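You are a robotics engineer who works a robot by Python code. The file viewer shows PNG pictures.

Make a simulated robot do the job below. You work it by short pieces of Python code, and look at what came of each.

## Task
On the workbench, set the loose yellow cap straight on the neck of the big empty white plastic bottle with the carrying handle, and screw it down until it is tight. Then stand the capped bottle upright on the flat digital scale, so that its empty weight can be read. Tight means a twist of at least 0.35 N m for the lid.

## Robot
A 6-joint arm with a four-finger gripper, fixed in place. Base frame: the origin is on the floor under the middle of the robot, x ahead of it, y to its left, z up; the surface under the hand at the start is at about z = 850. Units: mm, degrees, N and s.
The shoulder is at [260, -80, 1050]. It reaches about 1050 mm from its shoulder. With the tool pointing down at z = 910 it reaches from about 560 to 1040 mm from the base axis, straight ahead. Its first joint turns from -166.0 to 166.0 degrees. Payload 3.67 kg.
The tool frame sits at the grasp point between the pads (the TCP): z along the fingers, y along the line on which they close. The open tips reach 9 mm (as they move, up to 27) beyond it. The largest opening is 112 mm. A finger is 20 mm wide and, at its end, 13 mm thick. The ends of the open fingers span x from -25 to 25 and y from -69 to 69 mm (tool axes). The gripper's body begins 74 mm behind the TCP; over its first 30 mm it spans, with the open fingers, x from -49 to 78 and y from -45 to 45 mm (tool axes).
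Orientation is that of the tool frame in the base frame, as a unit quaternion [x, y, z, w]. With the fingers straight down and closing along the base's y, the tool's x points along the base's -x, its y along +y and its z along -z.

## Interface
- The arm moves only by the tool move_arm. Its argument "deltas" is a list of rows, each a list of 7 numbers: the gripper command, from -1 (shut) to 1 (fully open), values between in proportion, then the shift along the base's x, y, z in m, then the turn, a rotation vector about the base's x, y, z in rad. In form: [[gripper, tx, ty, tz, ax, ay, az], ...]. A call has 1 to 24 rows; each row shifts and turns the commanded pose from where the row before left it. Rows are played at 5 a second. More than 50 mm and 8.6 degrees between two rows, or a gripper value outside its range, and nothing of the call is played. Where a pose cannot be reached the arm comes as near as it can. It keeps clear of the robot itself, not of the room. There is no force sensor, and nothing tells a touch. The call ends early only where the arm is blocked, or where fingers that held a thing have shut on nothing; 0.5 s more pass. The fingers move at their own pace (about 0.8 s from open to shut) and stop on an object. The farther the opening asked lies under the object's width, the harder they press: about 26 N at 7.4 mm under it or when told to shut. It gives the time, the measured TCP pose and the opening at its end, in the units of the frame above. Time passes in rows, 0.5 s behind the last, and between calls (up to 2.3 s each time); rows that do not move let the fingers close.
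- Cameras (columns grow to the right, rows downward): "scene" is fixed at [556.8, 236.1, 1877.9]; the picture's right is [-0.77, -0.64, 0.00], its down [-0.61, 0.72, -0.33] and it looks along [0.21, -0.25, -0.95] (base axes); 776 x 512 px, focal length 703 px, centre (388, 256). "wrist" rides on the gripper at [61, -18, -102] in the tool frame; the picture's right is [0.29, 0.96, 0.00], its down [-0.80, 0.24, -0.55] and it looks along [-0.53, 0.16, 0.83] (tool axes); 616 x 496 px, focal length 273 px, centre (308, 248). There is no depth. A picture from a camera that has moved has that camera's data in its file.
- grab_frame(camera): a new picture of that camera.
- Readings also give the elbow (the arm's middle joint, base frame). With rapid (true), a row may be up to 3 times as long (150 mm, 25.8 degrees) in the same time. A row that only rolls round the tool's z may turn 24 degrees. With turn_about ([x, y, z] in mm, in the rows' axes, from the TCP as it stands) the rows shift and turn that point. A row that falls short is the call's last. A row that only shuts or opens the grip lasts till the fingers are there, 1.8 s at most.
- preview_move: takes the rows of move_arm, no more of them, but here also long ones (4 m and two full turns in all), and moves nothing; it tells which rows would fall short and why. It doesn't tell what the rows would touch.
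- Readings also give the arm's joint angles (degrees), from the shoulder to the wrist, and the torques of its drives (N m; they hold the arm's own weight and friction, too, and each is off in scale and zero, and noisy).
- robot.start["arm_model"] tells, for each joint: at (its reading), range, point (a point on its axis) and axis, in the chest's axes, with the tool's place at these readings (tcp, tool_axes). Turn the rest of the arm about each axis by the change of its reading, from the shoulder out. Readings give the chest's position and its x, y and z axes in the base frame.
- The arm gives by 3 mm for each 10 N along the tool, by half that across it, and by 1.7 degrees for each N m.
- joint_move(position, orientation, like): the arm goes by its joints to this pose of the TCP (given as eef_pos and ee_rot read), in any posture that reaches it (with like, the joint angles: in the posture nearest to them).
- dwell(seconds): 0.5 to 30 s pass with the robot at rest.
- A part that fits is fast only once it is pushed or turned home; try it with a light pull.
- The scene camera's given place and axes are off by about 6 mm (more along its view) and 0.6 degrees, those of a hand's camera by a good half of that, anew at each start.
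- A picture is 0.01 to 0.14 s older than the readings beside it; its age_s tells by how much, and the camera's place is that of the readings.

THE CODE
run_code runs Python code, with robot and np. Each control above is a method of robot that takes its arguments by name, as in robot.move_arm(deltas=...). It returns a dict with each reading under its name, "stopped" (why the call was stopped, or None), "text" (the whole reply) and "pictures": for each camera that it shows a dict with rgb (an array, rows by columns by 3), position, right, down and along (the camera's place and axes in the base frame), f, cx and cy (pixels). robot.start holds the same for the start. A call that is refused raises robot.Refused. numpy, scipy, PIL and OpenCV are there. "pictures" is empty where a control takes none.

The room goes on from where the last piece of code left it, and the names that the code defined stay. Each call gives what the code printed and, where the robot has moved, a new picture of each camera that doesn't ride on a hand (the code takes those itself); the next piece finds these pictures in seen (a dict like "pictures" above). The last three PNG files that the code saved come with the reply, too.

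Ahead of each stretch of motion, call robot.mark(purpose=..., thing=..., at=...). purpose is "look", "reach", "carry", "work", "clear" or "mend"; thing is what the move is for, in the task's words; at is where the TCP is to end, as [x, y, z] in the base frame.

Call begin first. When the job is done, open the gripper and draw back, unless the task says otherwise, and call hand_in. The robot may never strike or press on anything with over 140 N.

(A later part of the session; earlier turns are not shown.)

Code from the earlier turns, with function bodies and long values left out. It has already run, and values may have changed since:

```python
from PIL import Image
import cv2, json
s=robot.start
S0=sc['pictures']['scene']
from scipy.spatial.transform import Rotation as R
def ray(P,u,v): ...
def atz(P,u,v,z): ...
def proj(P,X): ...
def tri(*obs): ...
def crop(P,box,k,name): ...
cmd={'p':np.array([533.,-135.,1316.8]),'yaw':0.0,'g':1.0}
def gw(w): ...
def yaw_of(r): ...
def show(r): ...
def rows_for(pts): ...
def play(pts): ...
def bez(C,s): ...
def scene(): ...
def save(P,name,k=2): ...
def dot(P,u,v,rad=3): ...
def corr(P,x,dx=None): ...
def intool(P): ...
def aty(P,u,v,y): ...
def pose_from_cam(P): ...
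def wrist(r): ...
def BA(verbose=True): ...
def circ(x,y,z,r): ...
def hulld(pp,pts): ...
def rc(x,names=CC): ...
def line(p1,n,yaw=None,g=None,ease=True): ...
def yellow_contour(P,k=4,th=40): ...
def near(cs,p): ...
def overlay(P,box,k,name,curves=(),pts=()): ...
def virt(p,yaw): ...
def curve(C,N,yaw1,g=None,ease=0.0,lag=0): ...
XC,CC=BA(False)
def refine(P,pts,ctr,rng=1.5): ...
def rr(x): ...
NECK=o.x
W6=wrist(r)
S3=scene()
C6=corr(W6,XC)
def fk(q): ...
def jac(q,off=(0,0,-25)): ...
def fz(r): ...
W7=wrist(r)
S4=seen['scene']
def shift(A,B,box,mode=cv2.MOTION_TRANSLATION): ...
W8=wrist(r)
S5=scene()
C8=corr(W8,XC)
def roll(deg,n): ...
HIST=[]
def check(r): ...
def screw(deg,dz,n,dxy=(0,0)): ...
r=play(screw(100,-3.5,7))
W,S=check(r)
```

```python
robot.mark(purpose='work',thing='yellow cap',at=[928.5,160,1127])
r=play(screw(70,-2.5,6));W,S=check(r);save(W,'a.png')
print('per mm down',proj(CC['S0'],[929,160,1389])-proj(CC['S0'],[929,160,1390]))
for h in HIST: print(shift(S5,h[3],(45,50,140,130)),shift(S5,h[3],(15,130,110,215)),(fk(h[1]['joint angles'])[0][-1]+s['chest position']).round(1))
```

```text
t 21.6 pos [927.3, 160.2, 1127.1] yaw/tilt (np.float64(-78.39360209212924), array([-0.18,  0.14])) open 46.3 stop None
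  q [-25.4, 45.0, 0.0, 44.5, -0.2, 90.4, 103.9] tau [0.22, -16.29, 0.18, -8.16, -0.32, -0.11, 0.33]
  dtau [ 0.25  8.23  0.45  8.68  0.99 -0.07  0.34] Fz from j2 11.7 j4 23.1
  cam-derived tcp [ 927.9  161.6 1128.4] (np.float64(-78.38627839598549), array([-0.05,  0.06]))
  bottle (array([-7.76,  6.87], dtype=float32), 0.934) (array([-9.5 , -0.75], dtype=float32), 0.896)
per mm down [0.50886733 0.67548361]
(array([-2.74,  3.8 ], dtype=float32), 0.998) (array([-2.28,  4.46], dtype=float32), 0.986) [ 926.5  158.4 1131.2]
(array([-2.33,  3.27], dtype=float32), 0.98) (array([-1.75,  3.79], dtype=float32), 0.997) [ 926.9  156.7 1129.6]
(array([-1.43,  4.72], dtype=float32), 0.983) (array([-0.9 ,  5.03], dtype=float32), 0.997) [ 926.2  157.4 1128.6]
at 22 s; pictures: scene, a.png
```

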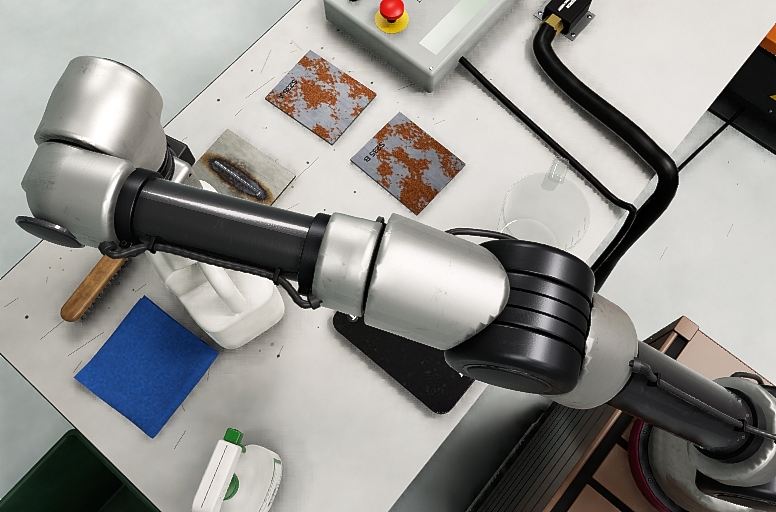

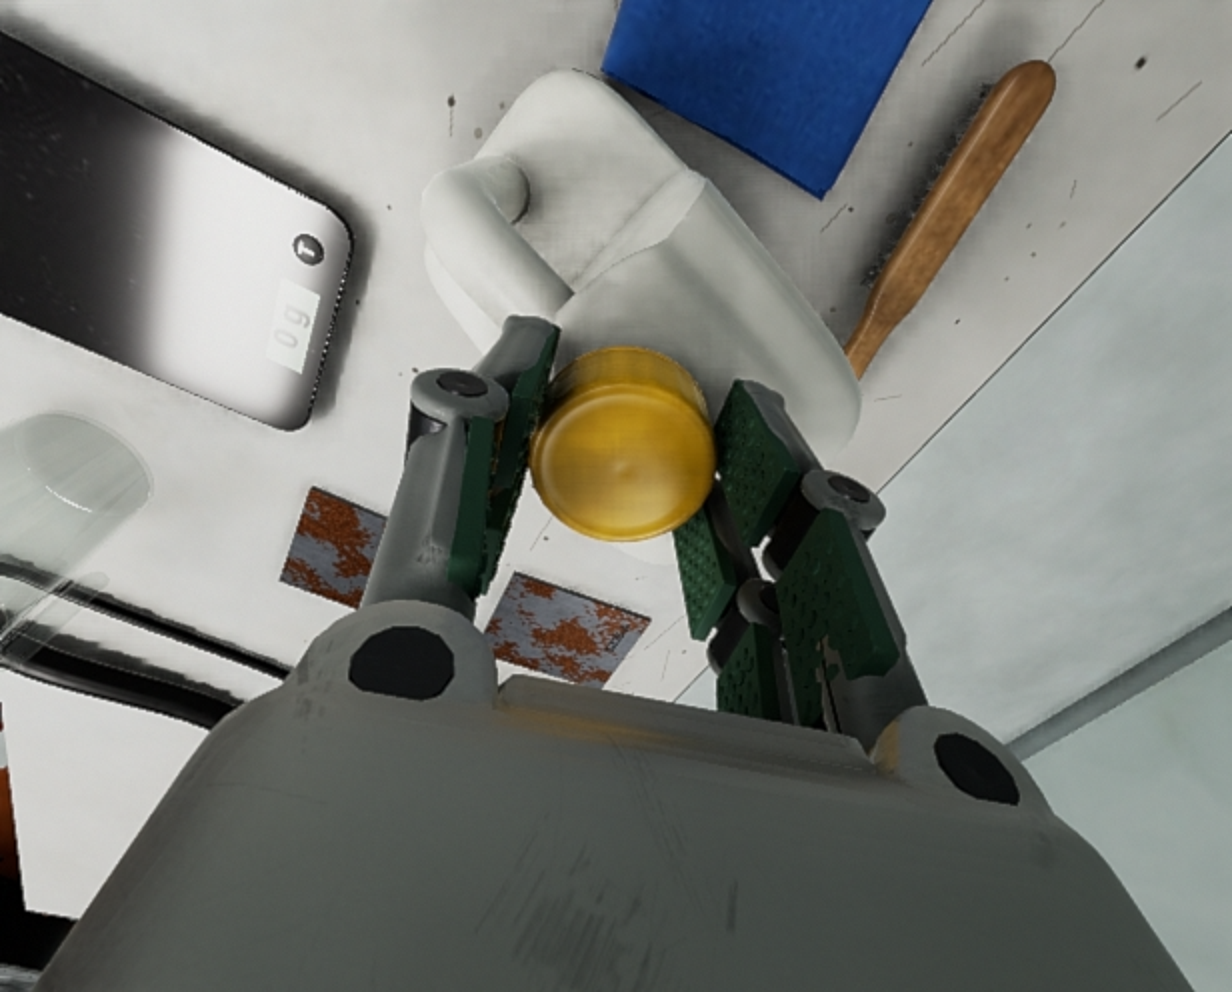

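```python
Wprev,Sprev=W,S
robot.mark(purpose='work',thing='yellow cap',at=[928.5,160,1127])
p=cmd['p'].copy();y=cmd['yaw']
r=play([(p+[0,0,-4],y,-1),(p+[0,0,-8],y,-1),(p+[0,0,-8],y-3,-1),(p+[0,0,-8],y-7,-1),(p+[0,0,-8],y-10,-1)]);W,S=check(r);save(W,'a.png')
print('bottle since last',shift(Sprev,S,(205,312,285,355)),'cap in hand',shift(Wprev,W,(275,190,350,262)))
Image.fromarray(np.hstack([Wprev['rgb'][20:300,190:450],W['rgb'][20:300,190:450]])).resize((1560,840),Image.BICUBIC).save('b.png')
```

```text
t 22.9 pos [927.5, 159.8, 1127.0] yaw/tilt (np.float64(-87.56768565959129), array([-0.72, -0.26])) open 46.3 stop None
  q [-25.3, 44.3, 0.0, 45.8, 0.0, 89.0, 112.9] tau [1.98, -9.36, -0.08, -0.97, 0.06, -0.07, 0.77]
  dtau [ 2.01 15.16  0.19 15.87  1.37 -0.03  0.78] Fz from j2 21.5 j4 41.8
  cam-derived tcp [ 927.5  161.6 1126.2] (np.float64(-87.58181959468568), array([-0.63, -0.49]))
  bottle (array([-8.44,  6.83], dtype=float32), 0.922) (array([-10.17,  -0.93], dtype=float32), 0.89)
bottle since last (array([-0.39,  0.11], dtype=float32), 0.987) cap in hand (array([0.06, 0.29], dtype=float32), 0.906)
at 23 s; pictures: scene, a.png, b.png
```

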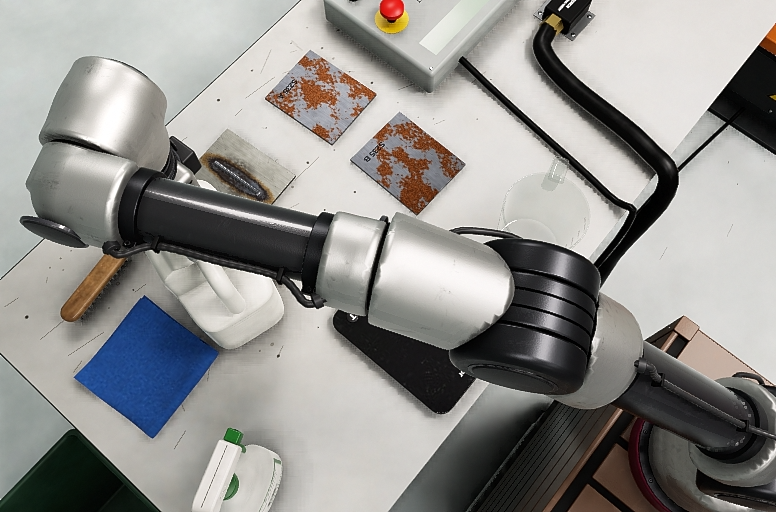

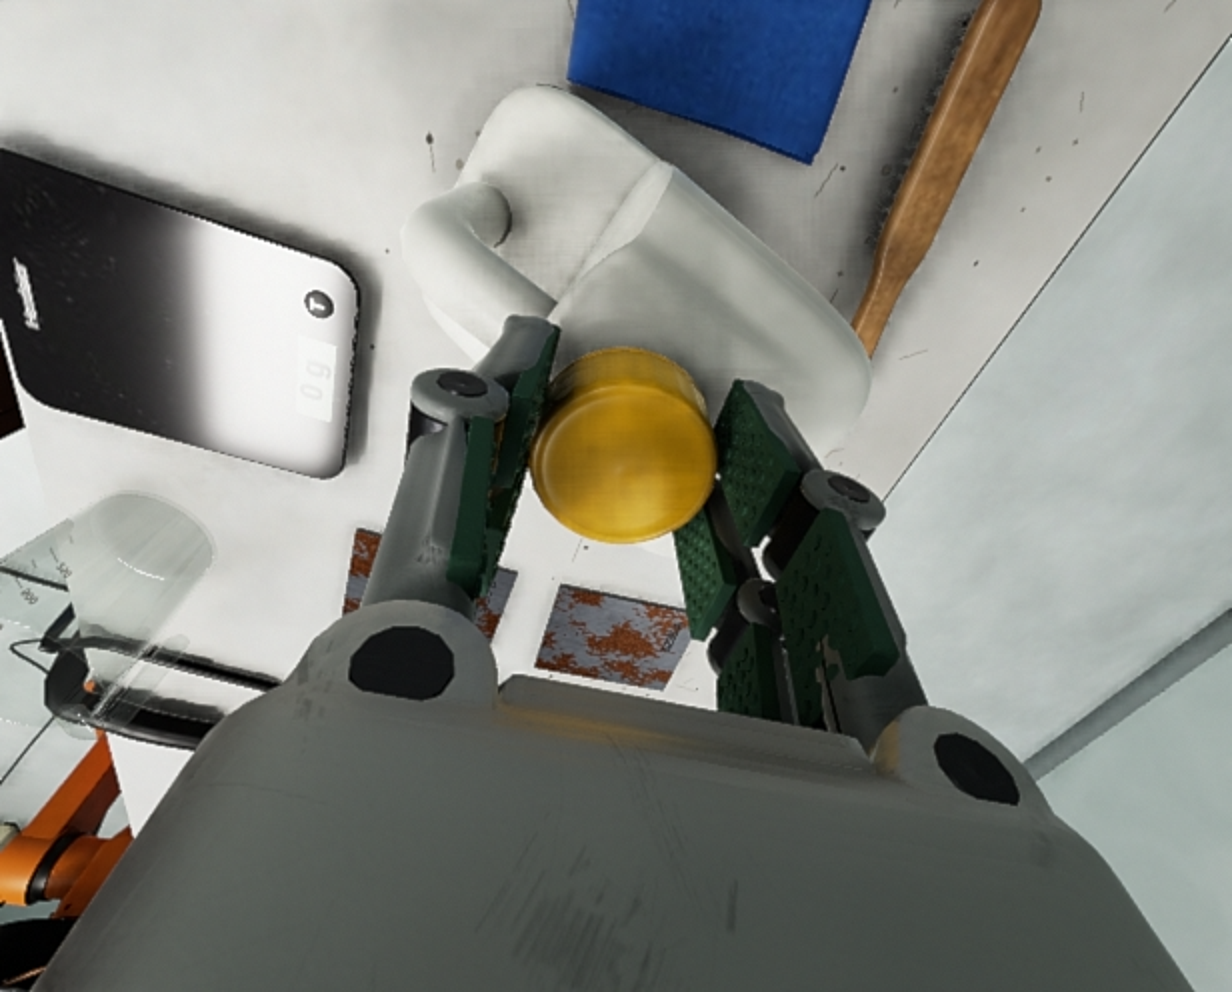

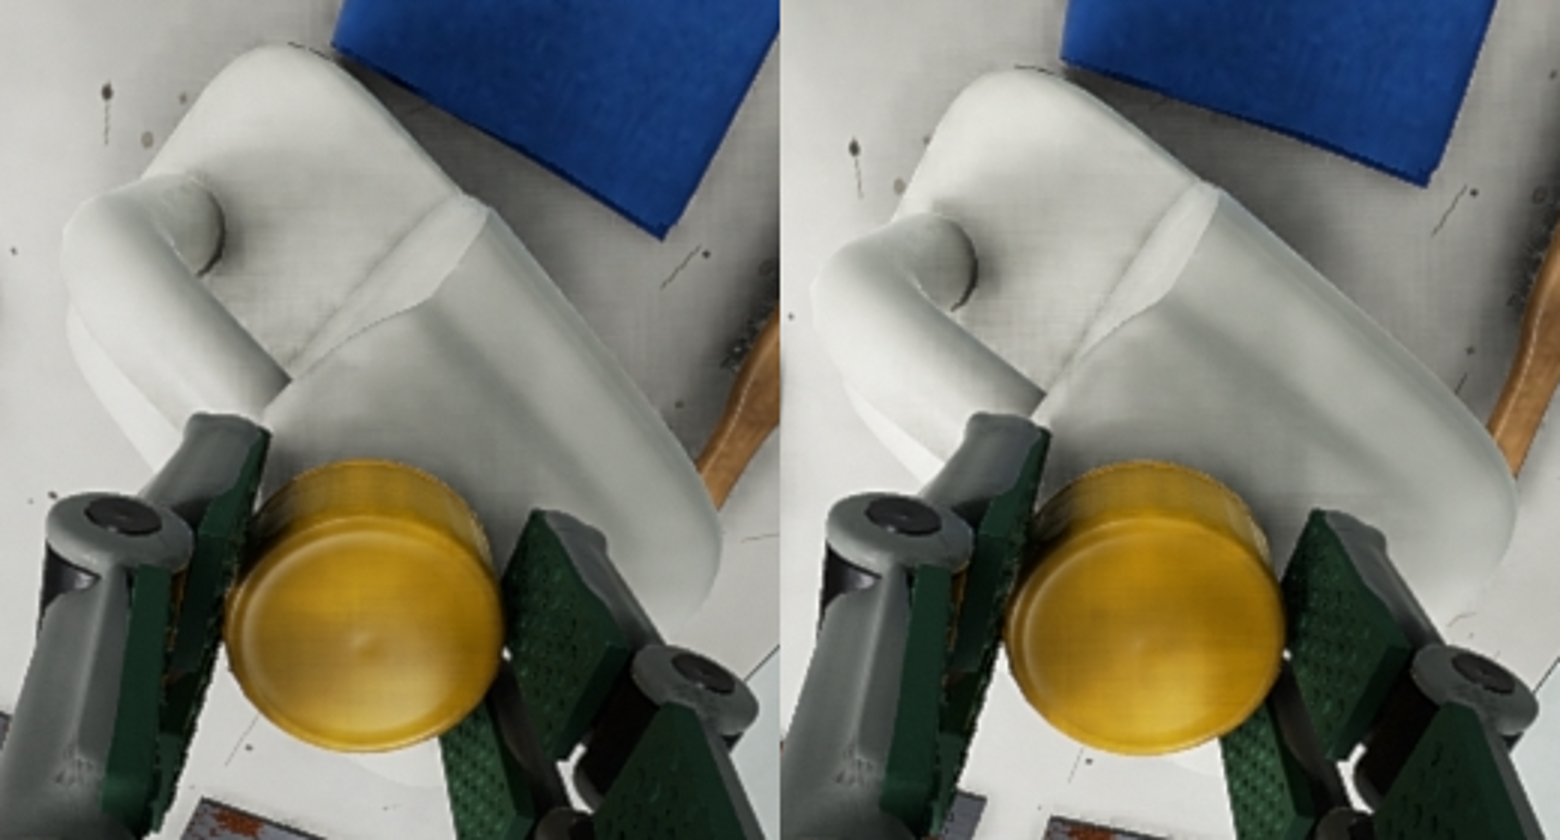

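```python
def rrect(cx,cy,z,a,b,rad,ang=0):
    P=[]
    for k,(sx,sy) in enumerate([(1,1),(-1,1),(-1,-1),(1,-1)]):
        t=np.linspace(k*np.pi/2,(k+1)*np.pi/2,12);P.append(np.c_[sx*(a-rad)+rad*np.cos(t),sy*(b-rad)+rad*np.sin(t),np.zeros(12)])
    return R.from_euler('z',ang,degrees=True).apply(np.vstack(P))+[cx,cy,z]
def ortho(P,z,x0,x1,y0,y1,k=2):
    xs=np.arange(x0,x1,1/k);ys=np.arange(y1,y0,-1/k);X,Y=np.meshgrid(xs,ys)
    uv=proj(P,np.stack([X,Y,np.full_like(X,z)],-1)).astype(np.float32)-.5
    a=cv2.remap(P['rgb'],uv[...,0],uv[...,1],cv2.INTER_CUBIC)
    for x in range(int(np.ceil(x0/50))*50,x1,50): cv2.line(a,(int((x-x0)*k),0),(int((x-x0)*k),a.shape[0]),(255,0,0),1);cv2.putText(a,str(x),(int((x-x0)*k)+2,12),0,.45,(255,0,0))
    for y in range(int(np.ceil(y0/50))*50,y1,50): cv2.line(a,(0,int((y1-y)*k)),(a.shape[1],int((y1-y)*k)),(255,0,0),1);cv2.putText(a,str(y),(2,int((y1-y)*k)-2),0,.45,(255,0,0))
    return a
Image.fromarray(ortho(CC['S0'],866,520,1060,-160,300)).save('a.png')
ims=[]
for P,box,k in [(CC['S0'],(110,165,310,365),3),(CC['W1'],(160,180,360,380),3),(CC['W2'],(0,160,200,360),3),(C6,(220,10,420,210),3),(CC['W0'],(280,200,480,400),3),(corr(HIST[0][2],XC),(150,0,450,300),2)]:
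    overlay(P,box,k,'t.png',[proj(P,rrect(929,160,z,85,57,25)) for z in (850,975,1055)]);ims.append(np.array(Image.open('t.png')))
import os;os.remove('t.png')
Image.fromarray(np.vstack([np.hstack(ims[:3]),np.hstack(ims[3:])])).save('b.png')
CS=corr(S,XC)
overlay(S,(110,165,310,365),5,'c.png',[proj(CS,rrect(928,161,z,85,57,25,-9)) for z in (850,975)])
```

```text
at 23 s; pictures: a.png, b.png, c.png
```

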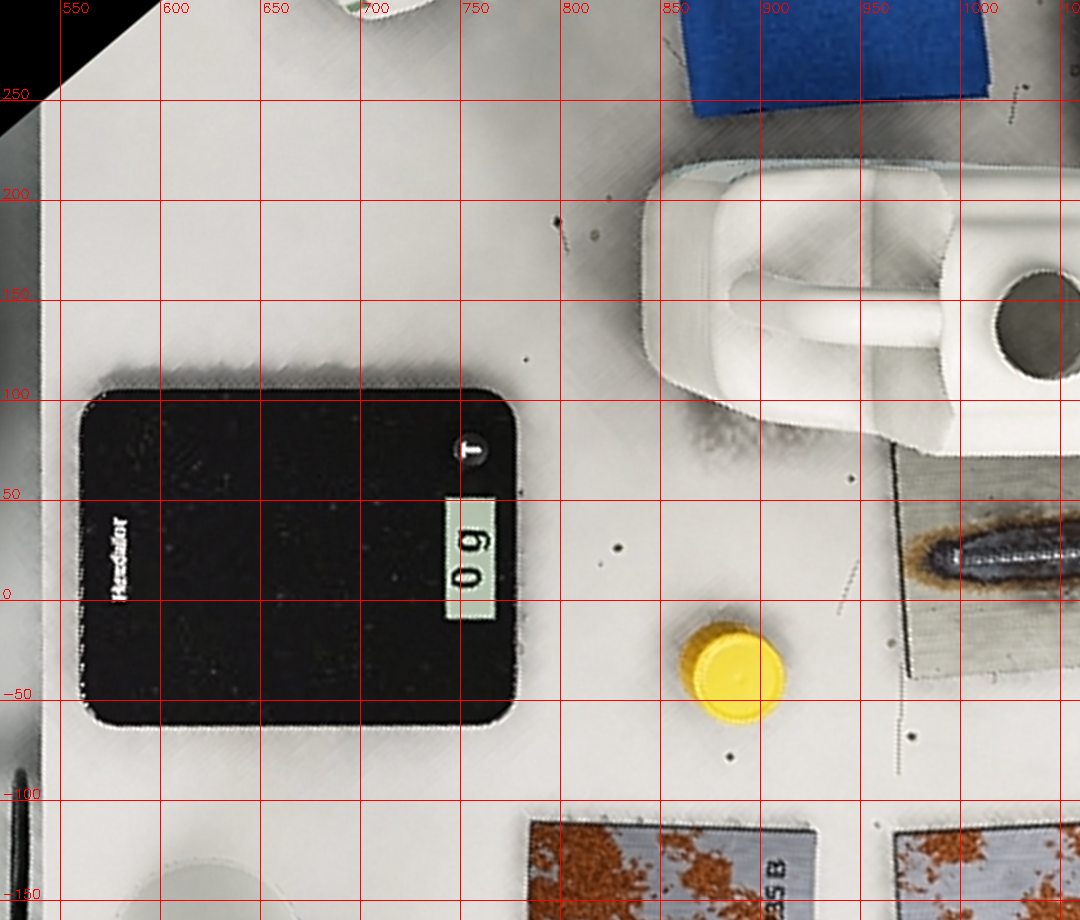

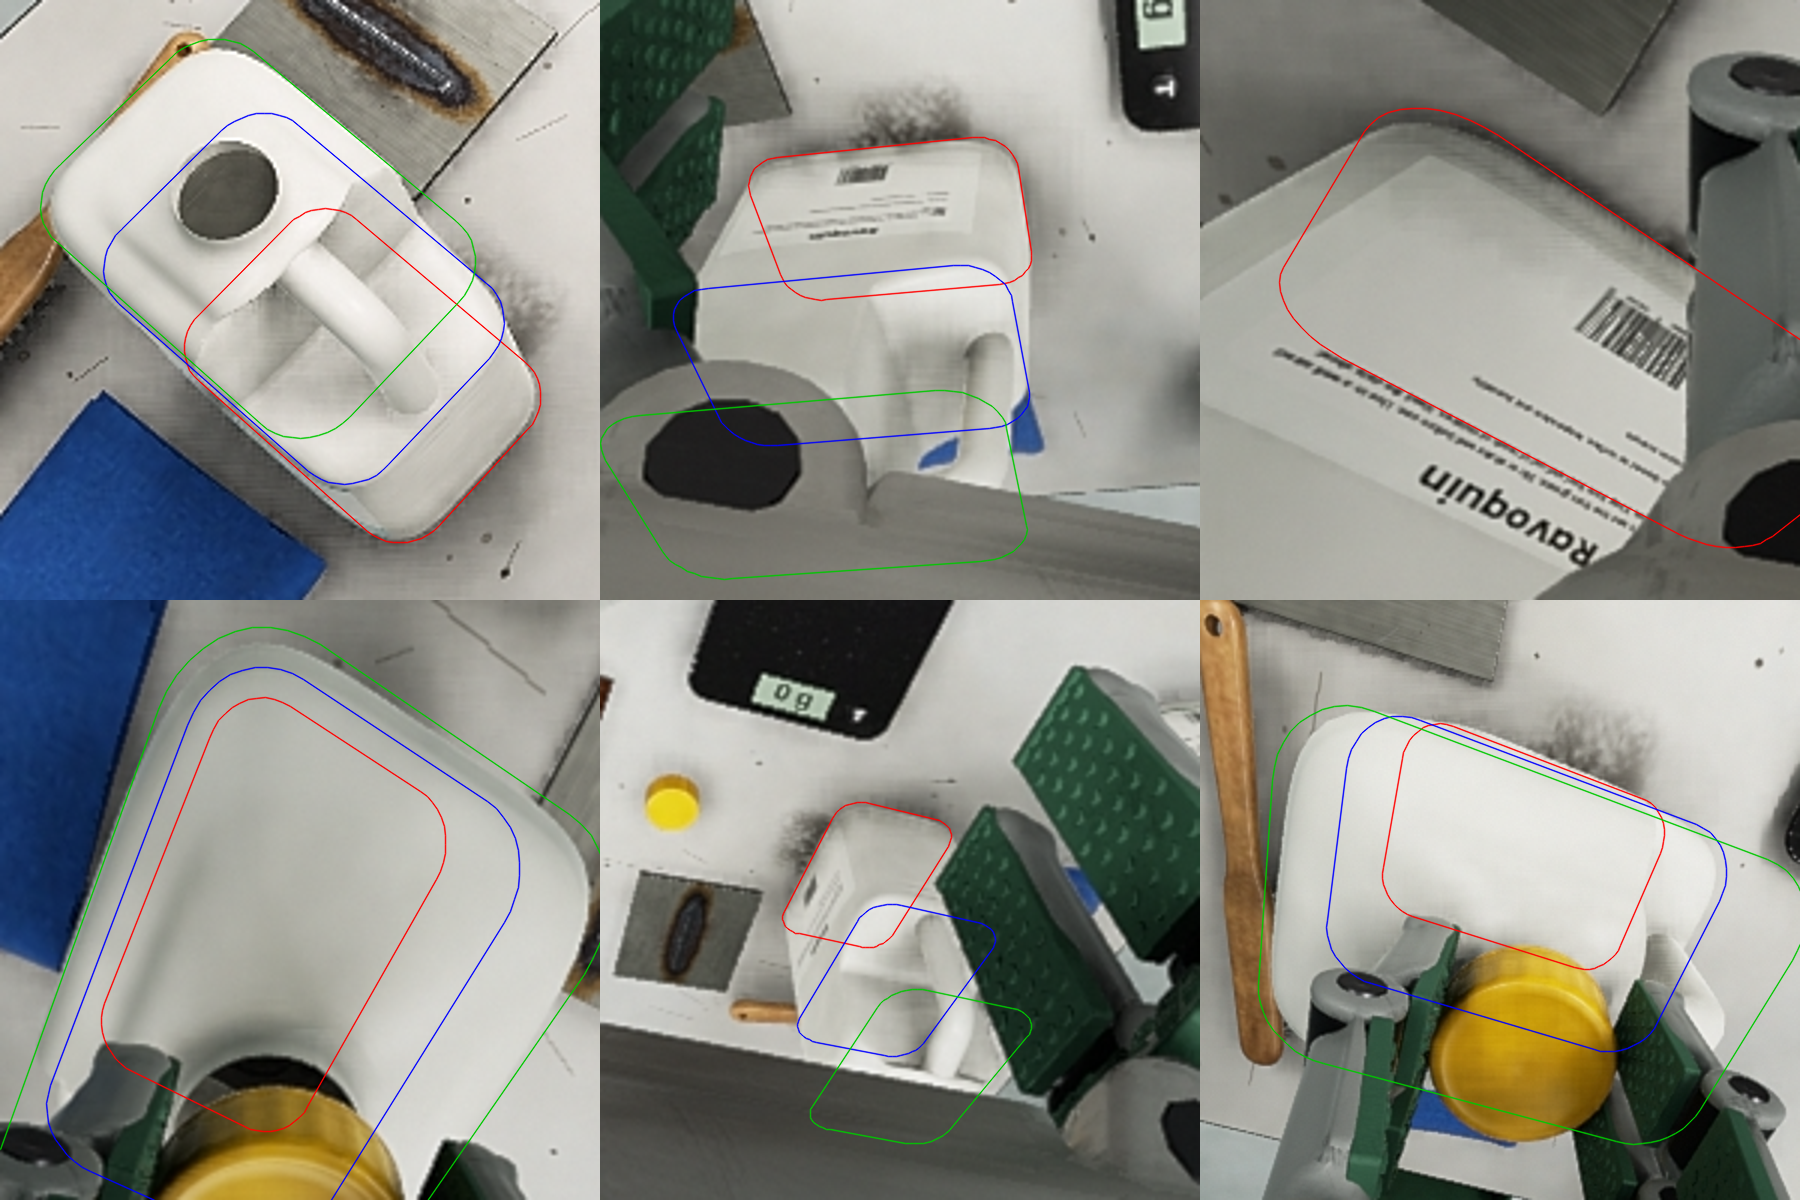

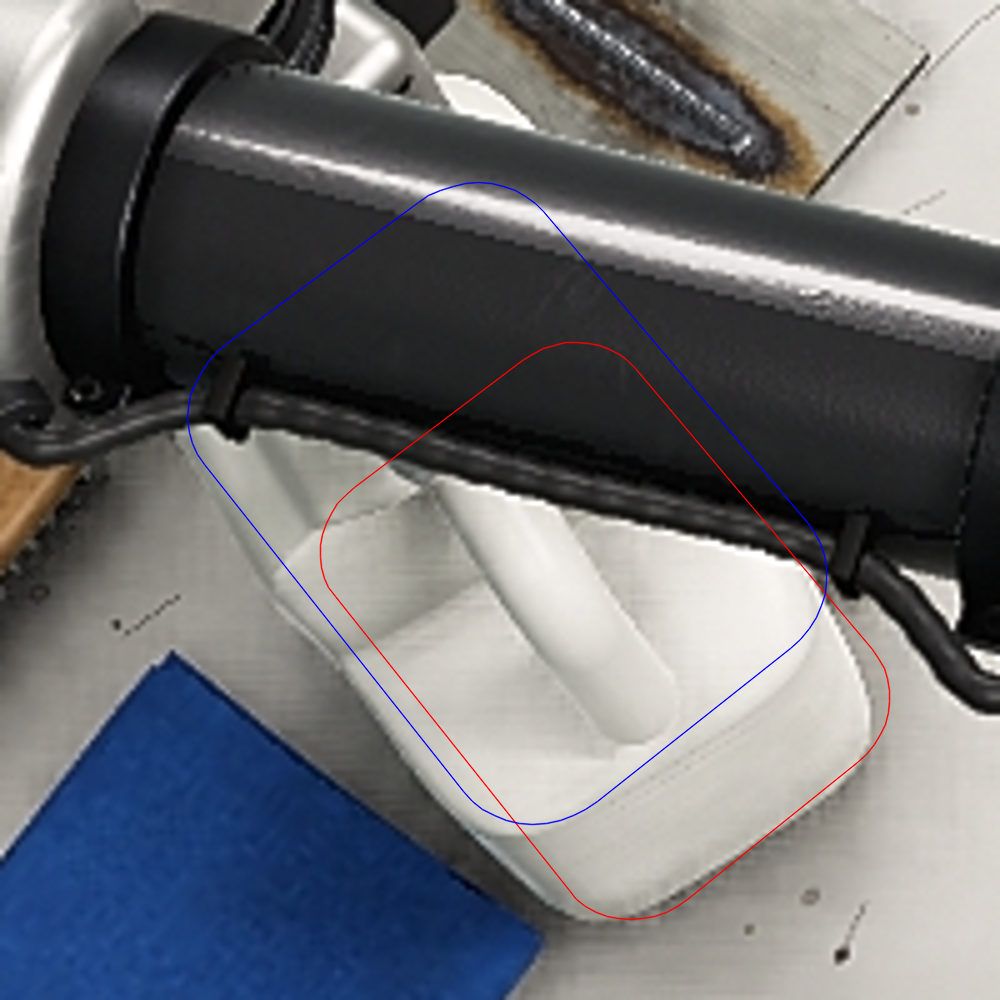

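```python
Wt=W
robot.mark(purpose='carry',thing='capped white bottle',at=[924,158,1155])
p=cmd['p'].copy()
r=play([(p+[0,0,7],-89,-1),(p+[0,0,15],-88.5,-1),(p+[0,0,23],-88,-1),(p+[-1,0,33],-88,-1),(p+[-4,-1.5,44],-88,-1)]);fz(r)
W9=wrist(r);save(W9,'a.png')
print('cap in hand',shift(Wt,W9,(275,190,350,262)),'bottle in hand',shift(Wt,W9,(230,75,345,150)))
```

```text
t 24.4 pos [924.5, 158.1, 1156.5] yaw/tilt (np.float64(-87.97276001170765), array([ 0., -0.])) open 46.3 stop None
  q [-25.4, 45.0, 0.0, 39.8, -0.1, 95.0, 113.4] tau [0.1, -25.8, -0.25, -18.84, -1.59, -0.06, -0.01]
  dtau [ 0.13 -1.28  0.02 -2.   -0.28 -0.02  0.  ] Fz from j2 -1.8 j4 -5.4
  cam-derived tcp [ 923.6  159.7 1155.7] (np.float64(-88.16980153045937), array([ 0.04, -0.06]))
cap in hand (array([ 0.05, -0.01], dtype=float32), 0.995) bottle in hand (array([-0.21, -0.01], dtype=float32), 0.986)
at 24 s; pictures: scene, a.png
```

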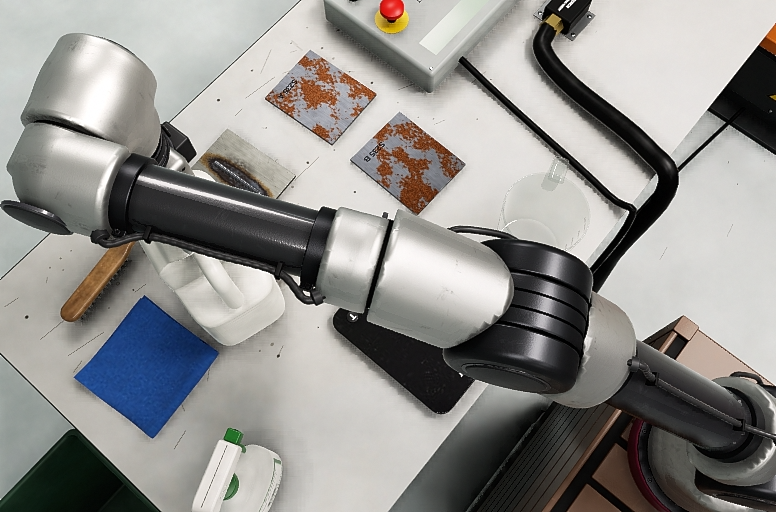

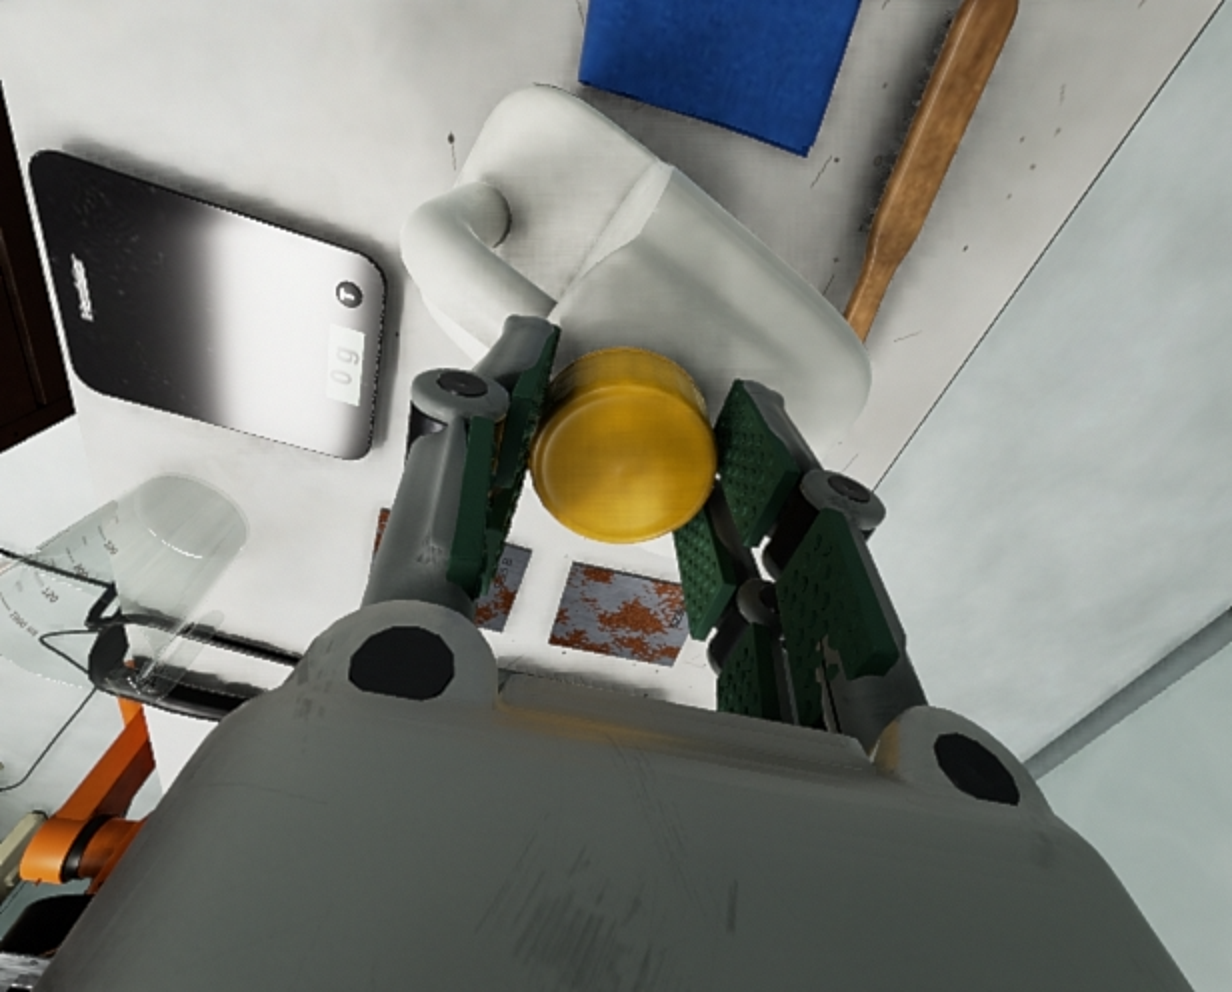

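```python
Ca=corr(HIST[1][2],XC);Cb=corr(W9,XC)
a=atz(Ca,803/2,335/2,Ca['eef'][2]-88)-Ca['eef'];b=atz(Cb,674/2,168/2,Cb['eef'][2]-87)-Cb['eef']
dang=np.degrees(np.arctan2(b[1],b[0])-np.arctan2(a[1],a[0]));print(a,b,dang)
print('spout',tri((CC['S0'],999/2,448/2),(CC['W0'],613/2,342/2)))
assert -16<dang<-8
YF=-88-dang
path=curve([cmd['p'],(880,135,1195),(660,25,1205),(653,21.5,1158)],11,YF,ease=.9)
print(robot.preview_move(deltas=rows_for(path))['text'])
robot.mark(purpose='carry',thing='capped white bottle',at=[653,22,1158])
r=play(path);W10=wrist(r);S=scene();CS=corr(S,XC);save(W10,'a.png');TAU0=np.array(r['joint torques'])
e=W10['eef']
overlay(S,(300,200,540,440),4,'b.png',[proj(CS,rrect(e[0],e[1],z,83,56,25,0)) for z in (881,1006)])
```

```text
[-16.96166653  62.36057088 -88.        ] [ -3.5925033   61.20873098 -87.        ] -11.856988779906432
spout (array([ 637.2, -125.5,  972.2]), [29.9, 29.9])
every row is in reach
t 27.5 pos [652.1, 22.6, 1159.5] yaw/tilt (np.float64(-76.19222637431167), array([-0.09,  0.07])) open 46.3 stop None
  q [-24.6, -1.7, 0.0, 109.6, -0.2, 72.0, 100.8] tau [-0.75, -10.12, -0.13, -19.33, -1.54, 0.04, 0.08]
  cam-derived tcp [ 653.    24.1 1159.9] (np.float64(-76.16935721170977), array([-0.06, -0.  ]))
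at 28 s; pictures: scene, a.png, b.png
```

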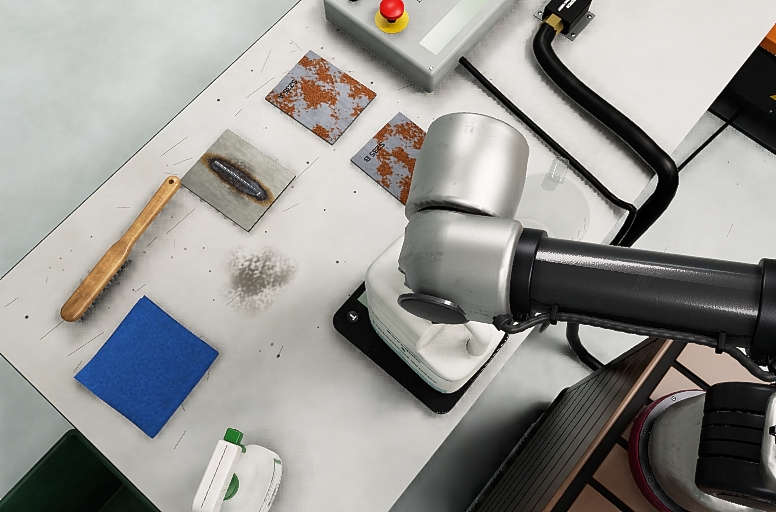

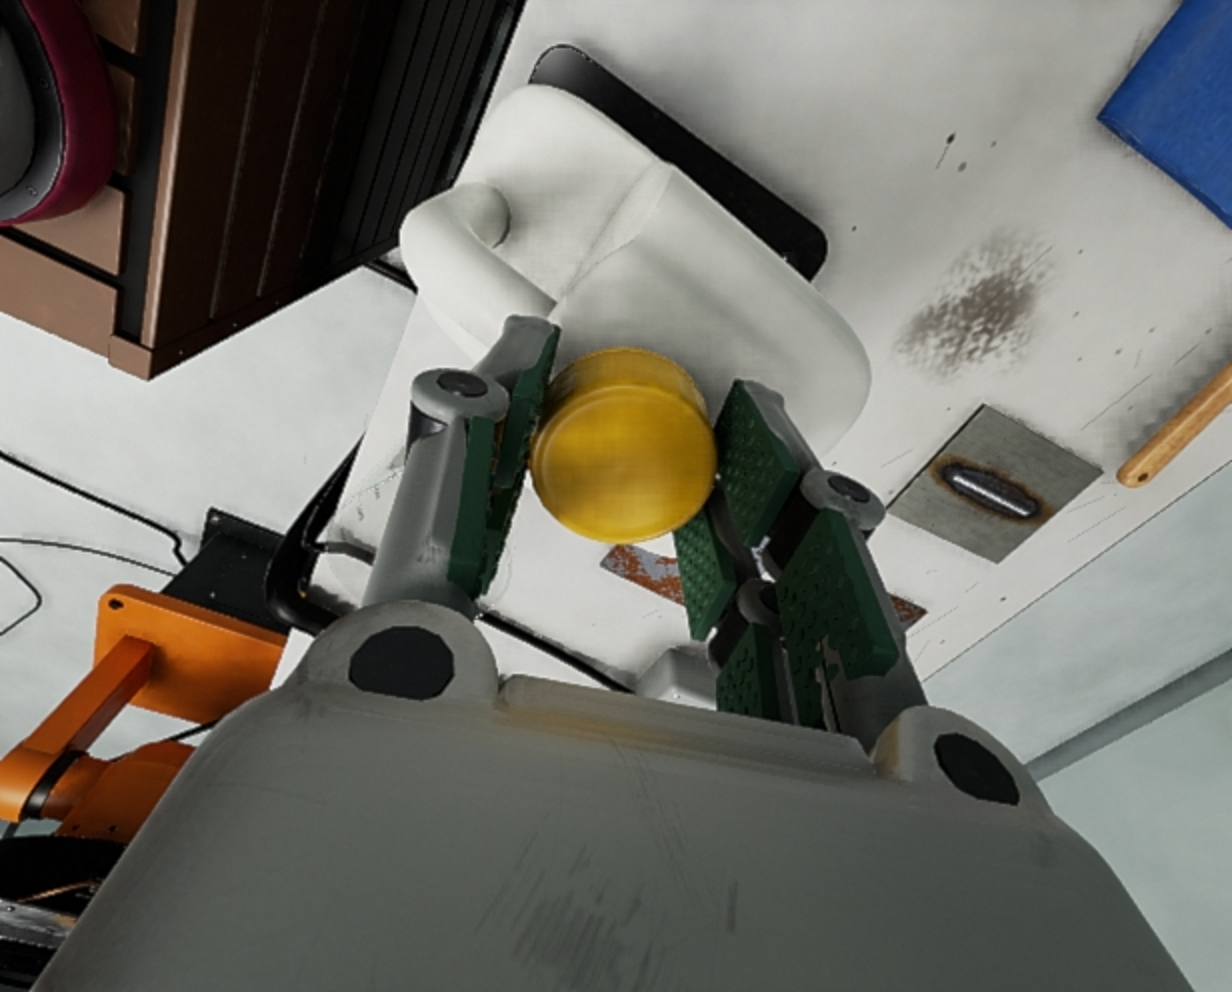

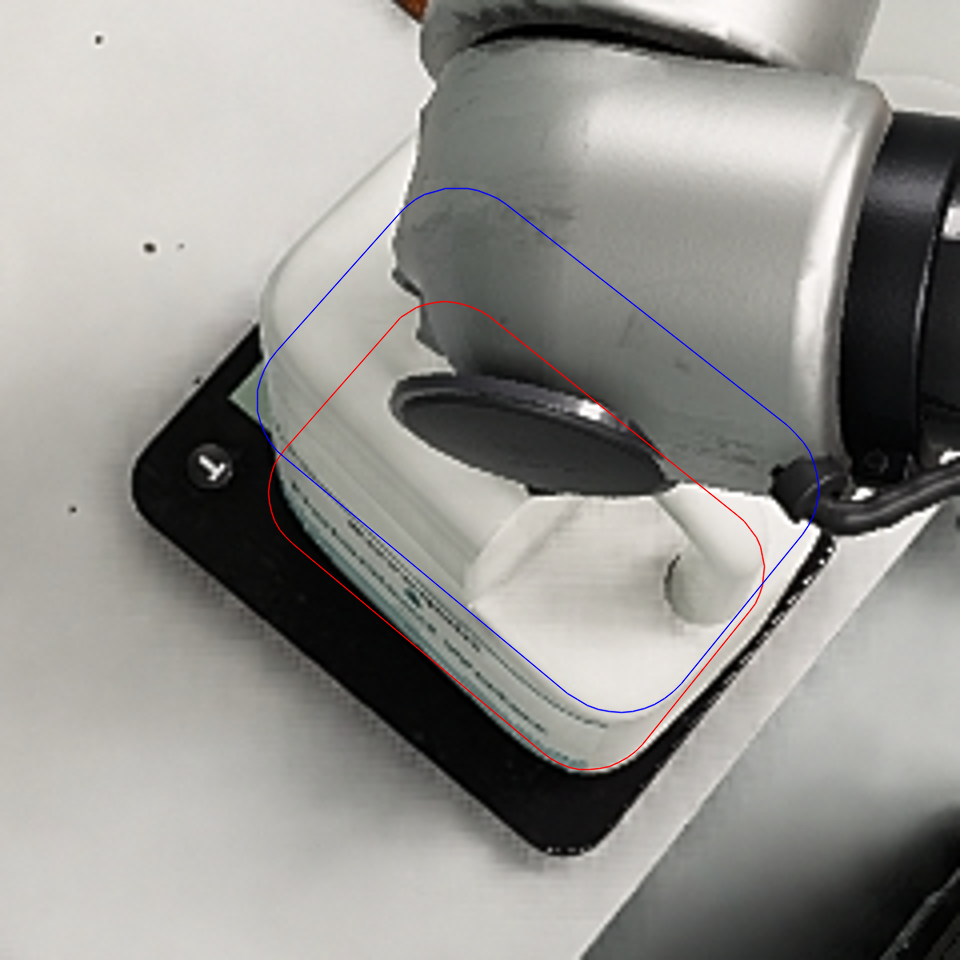

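```python
robot.mark(purpose='carry',thing='capped white bottle',at=[655,22,1146])
r=play(line([655,20.8,1143.5],4,yaw=YF+1));fz(r);W11=wrist(r);save(W11,'a.png')
print('cap in hand',shift(Wt,W11,(275,190,350,262)),'bottle in hand',shift(W10,W11,(230,75,345,150)))
```

```text
t 28.6 pos [655.6, 21.4, 1145.4] yaw/tilt (np.float64(-75.13718405765498), array([ 0., -0.])) open 46.3 stop None
  q [-24.2, -0.9, 0.0, 110.9, 0.0, 70.0, 99.4] tau [0.14, -10.0, 0.12, -18.52, -1.35, -0.05, 0.04]
  dtau [ 0.89  0.12  0.25  0.81  0.19 -0.09 -0.04] Fz from j2 0.3 j4 2.2
  cam-derived tcp [ 655.8   22.9 1146.3] (np.float64(-75.14267023287644), array([ 0.03, -0.03]))
cap in hand (array([-0.56,  0.55], dtype=float32), 0.892) bottle in hand (array([-0.02, -0.1 ], dtype=float32), 0.963)
at 29 s; pictures: scene, a.png
```

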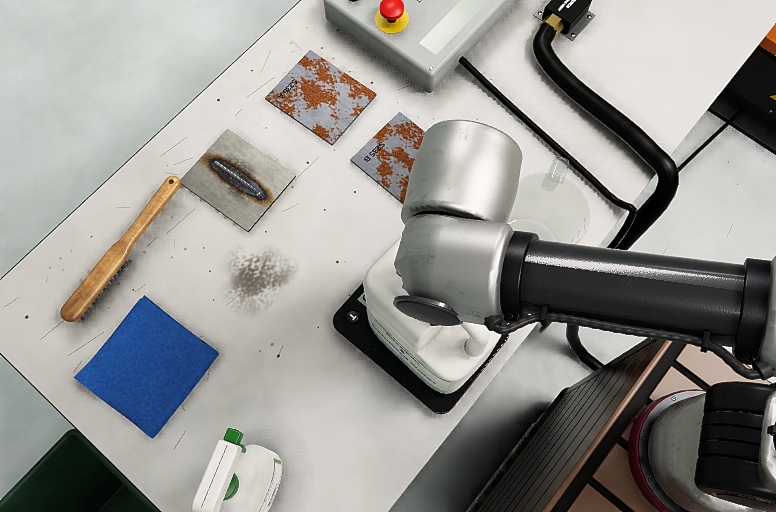

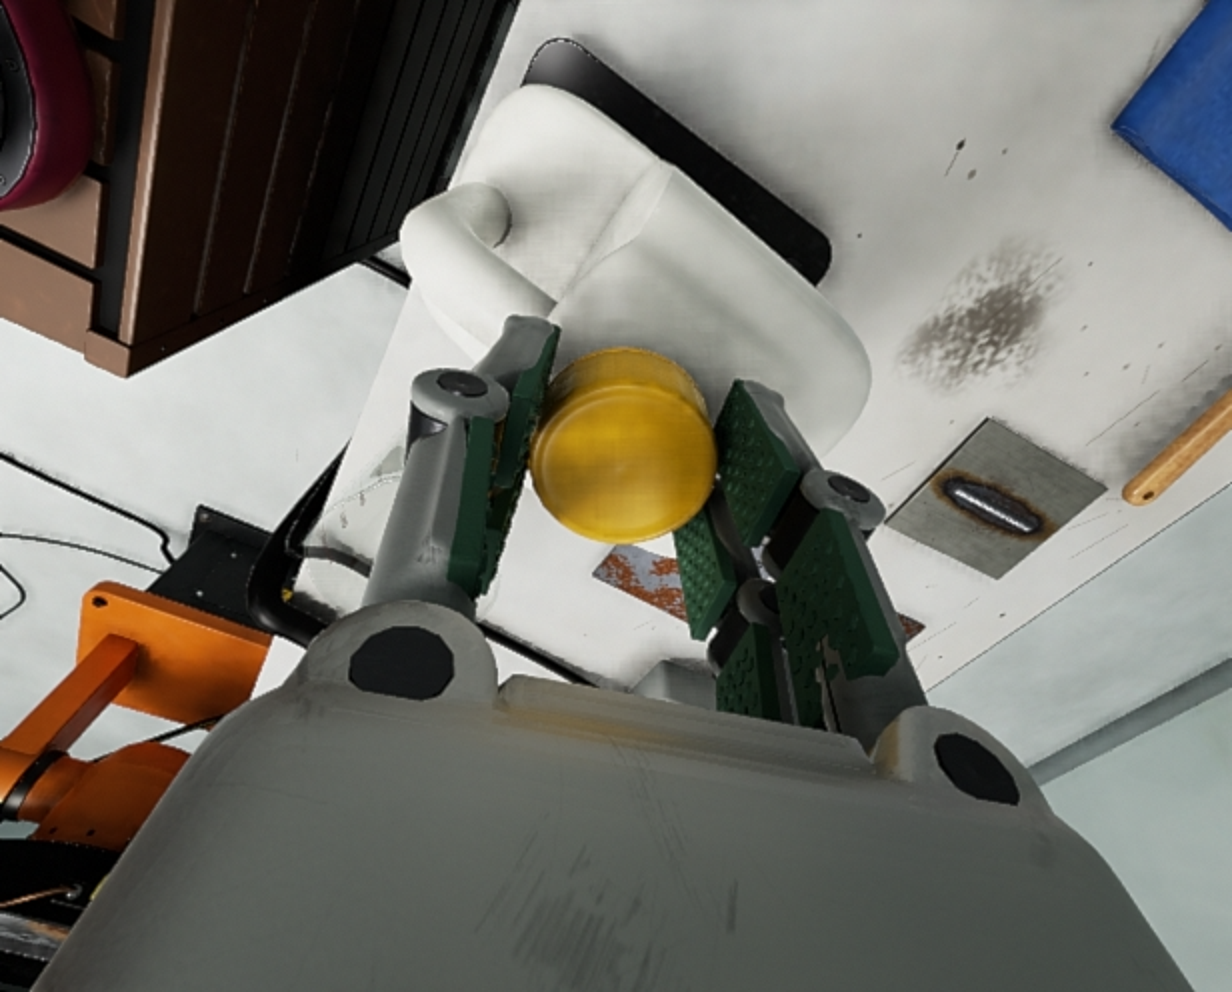

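```python
robot.mark(purpose='carry',thing='capped white bottle',at=[655,22,1145])
r=play(line([655,20.8,1141.5],1));fz(r);W12=wrist(r);S12=scene()
```

```text
t 29.1 pos [655.1, 21.1, 1144.9] yaw/tilt (np.float64(-75.2069662555173), array([-0.23, -0.11])) open 46.3 stop None
  q [-24.2, -1.0, 0.0, 111.1, 0.0, 69.6, 99.4] tau [-0.25, -8.3, -0.2, -14.34, -0.92, -0.23, -0.02]
  dtau [ 0.5   1.82 -0.07  4.99  0.62 -0.27 -0.1 ] Fz from j2 4.5 j4 13.6
  cam-derived tcp [ 654.7   22.  1145.1] (np.float64(-75.15050109049956), array([-0.14, -0.22]))
at 29 s; pictures: scene
```

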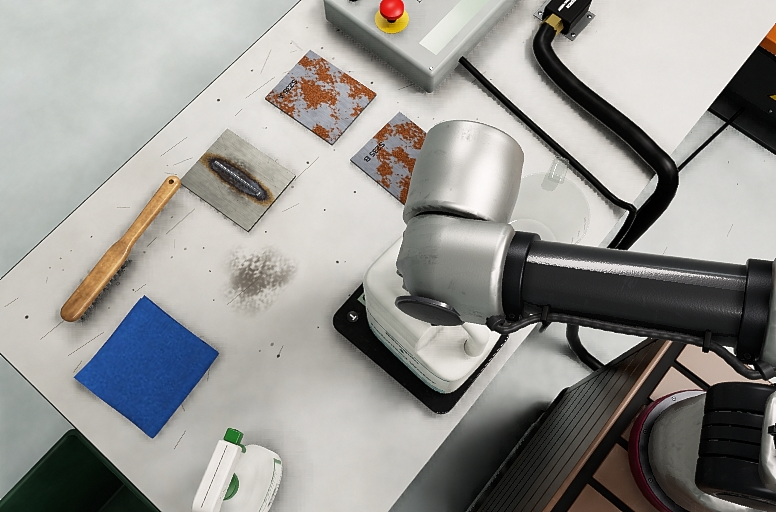

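```python
robot.mark(purpose='clear',thing='capped white bottle',at=[815,-60,1260])
p=cmd['p']+[0,0,1.5];y=cmd['yaw']
pre=[(p,y,1.0),(p,y,1.0)]
path=pre+curve([p,(655,20.8,1240),(690,5,1260),(815,-60,1260)],9,y,g=1.0,ease=.9)
print(robot.preview_move(deltas=rows_for(path))['text'])
r=play(path);W13=wrist(r);S13=scene();save(W13,'a.png');crop(S13,(300,200,540,440),4,'b.png')
print('bottle shift',shift(S12,S13,(365,335,460,400)))
Image.fromarray(np.clip(np.abs(S13['rgb'].astype(int)-S0['rgb'].astype(int))*2,0,255).astype(np.uint8)).resize((1164,768)).save('c.png')
```

```text
every row is in reach
t 31.8 pos [814.3, -57.7, 1259.0] yaw/tilt (np.float64(-74.97662365811044), array([0.16, 0.02])) open 111.7 stop None
  q [-9.5, 19.0, 0.0, 68.0, 0.1, 93.1, 84.6] tau [-0.72, -16.42, -0.06, -17.42, -1.45, 0.02, 0.05]
  cam-derived tcp [ 814.4  -56.7 1260.3] (np.float64(-75.10327727173184), array([ 0.23, -0.13]))
bottle shift (array([-0.73,  0.11], dtype=float32), 0.995)
at 32 s; pictures: scene, a.png, b.png, c.png
```

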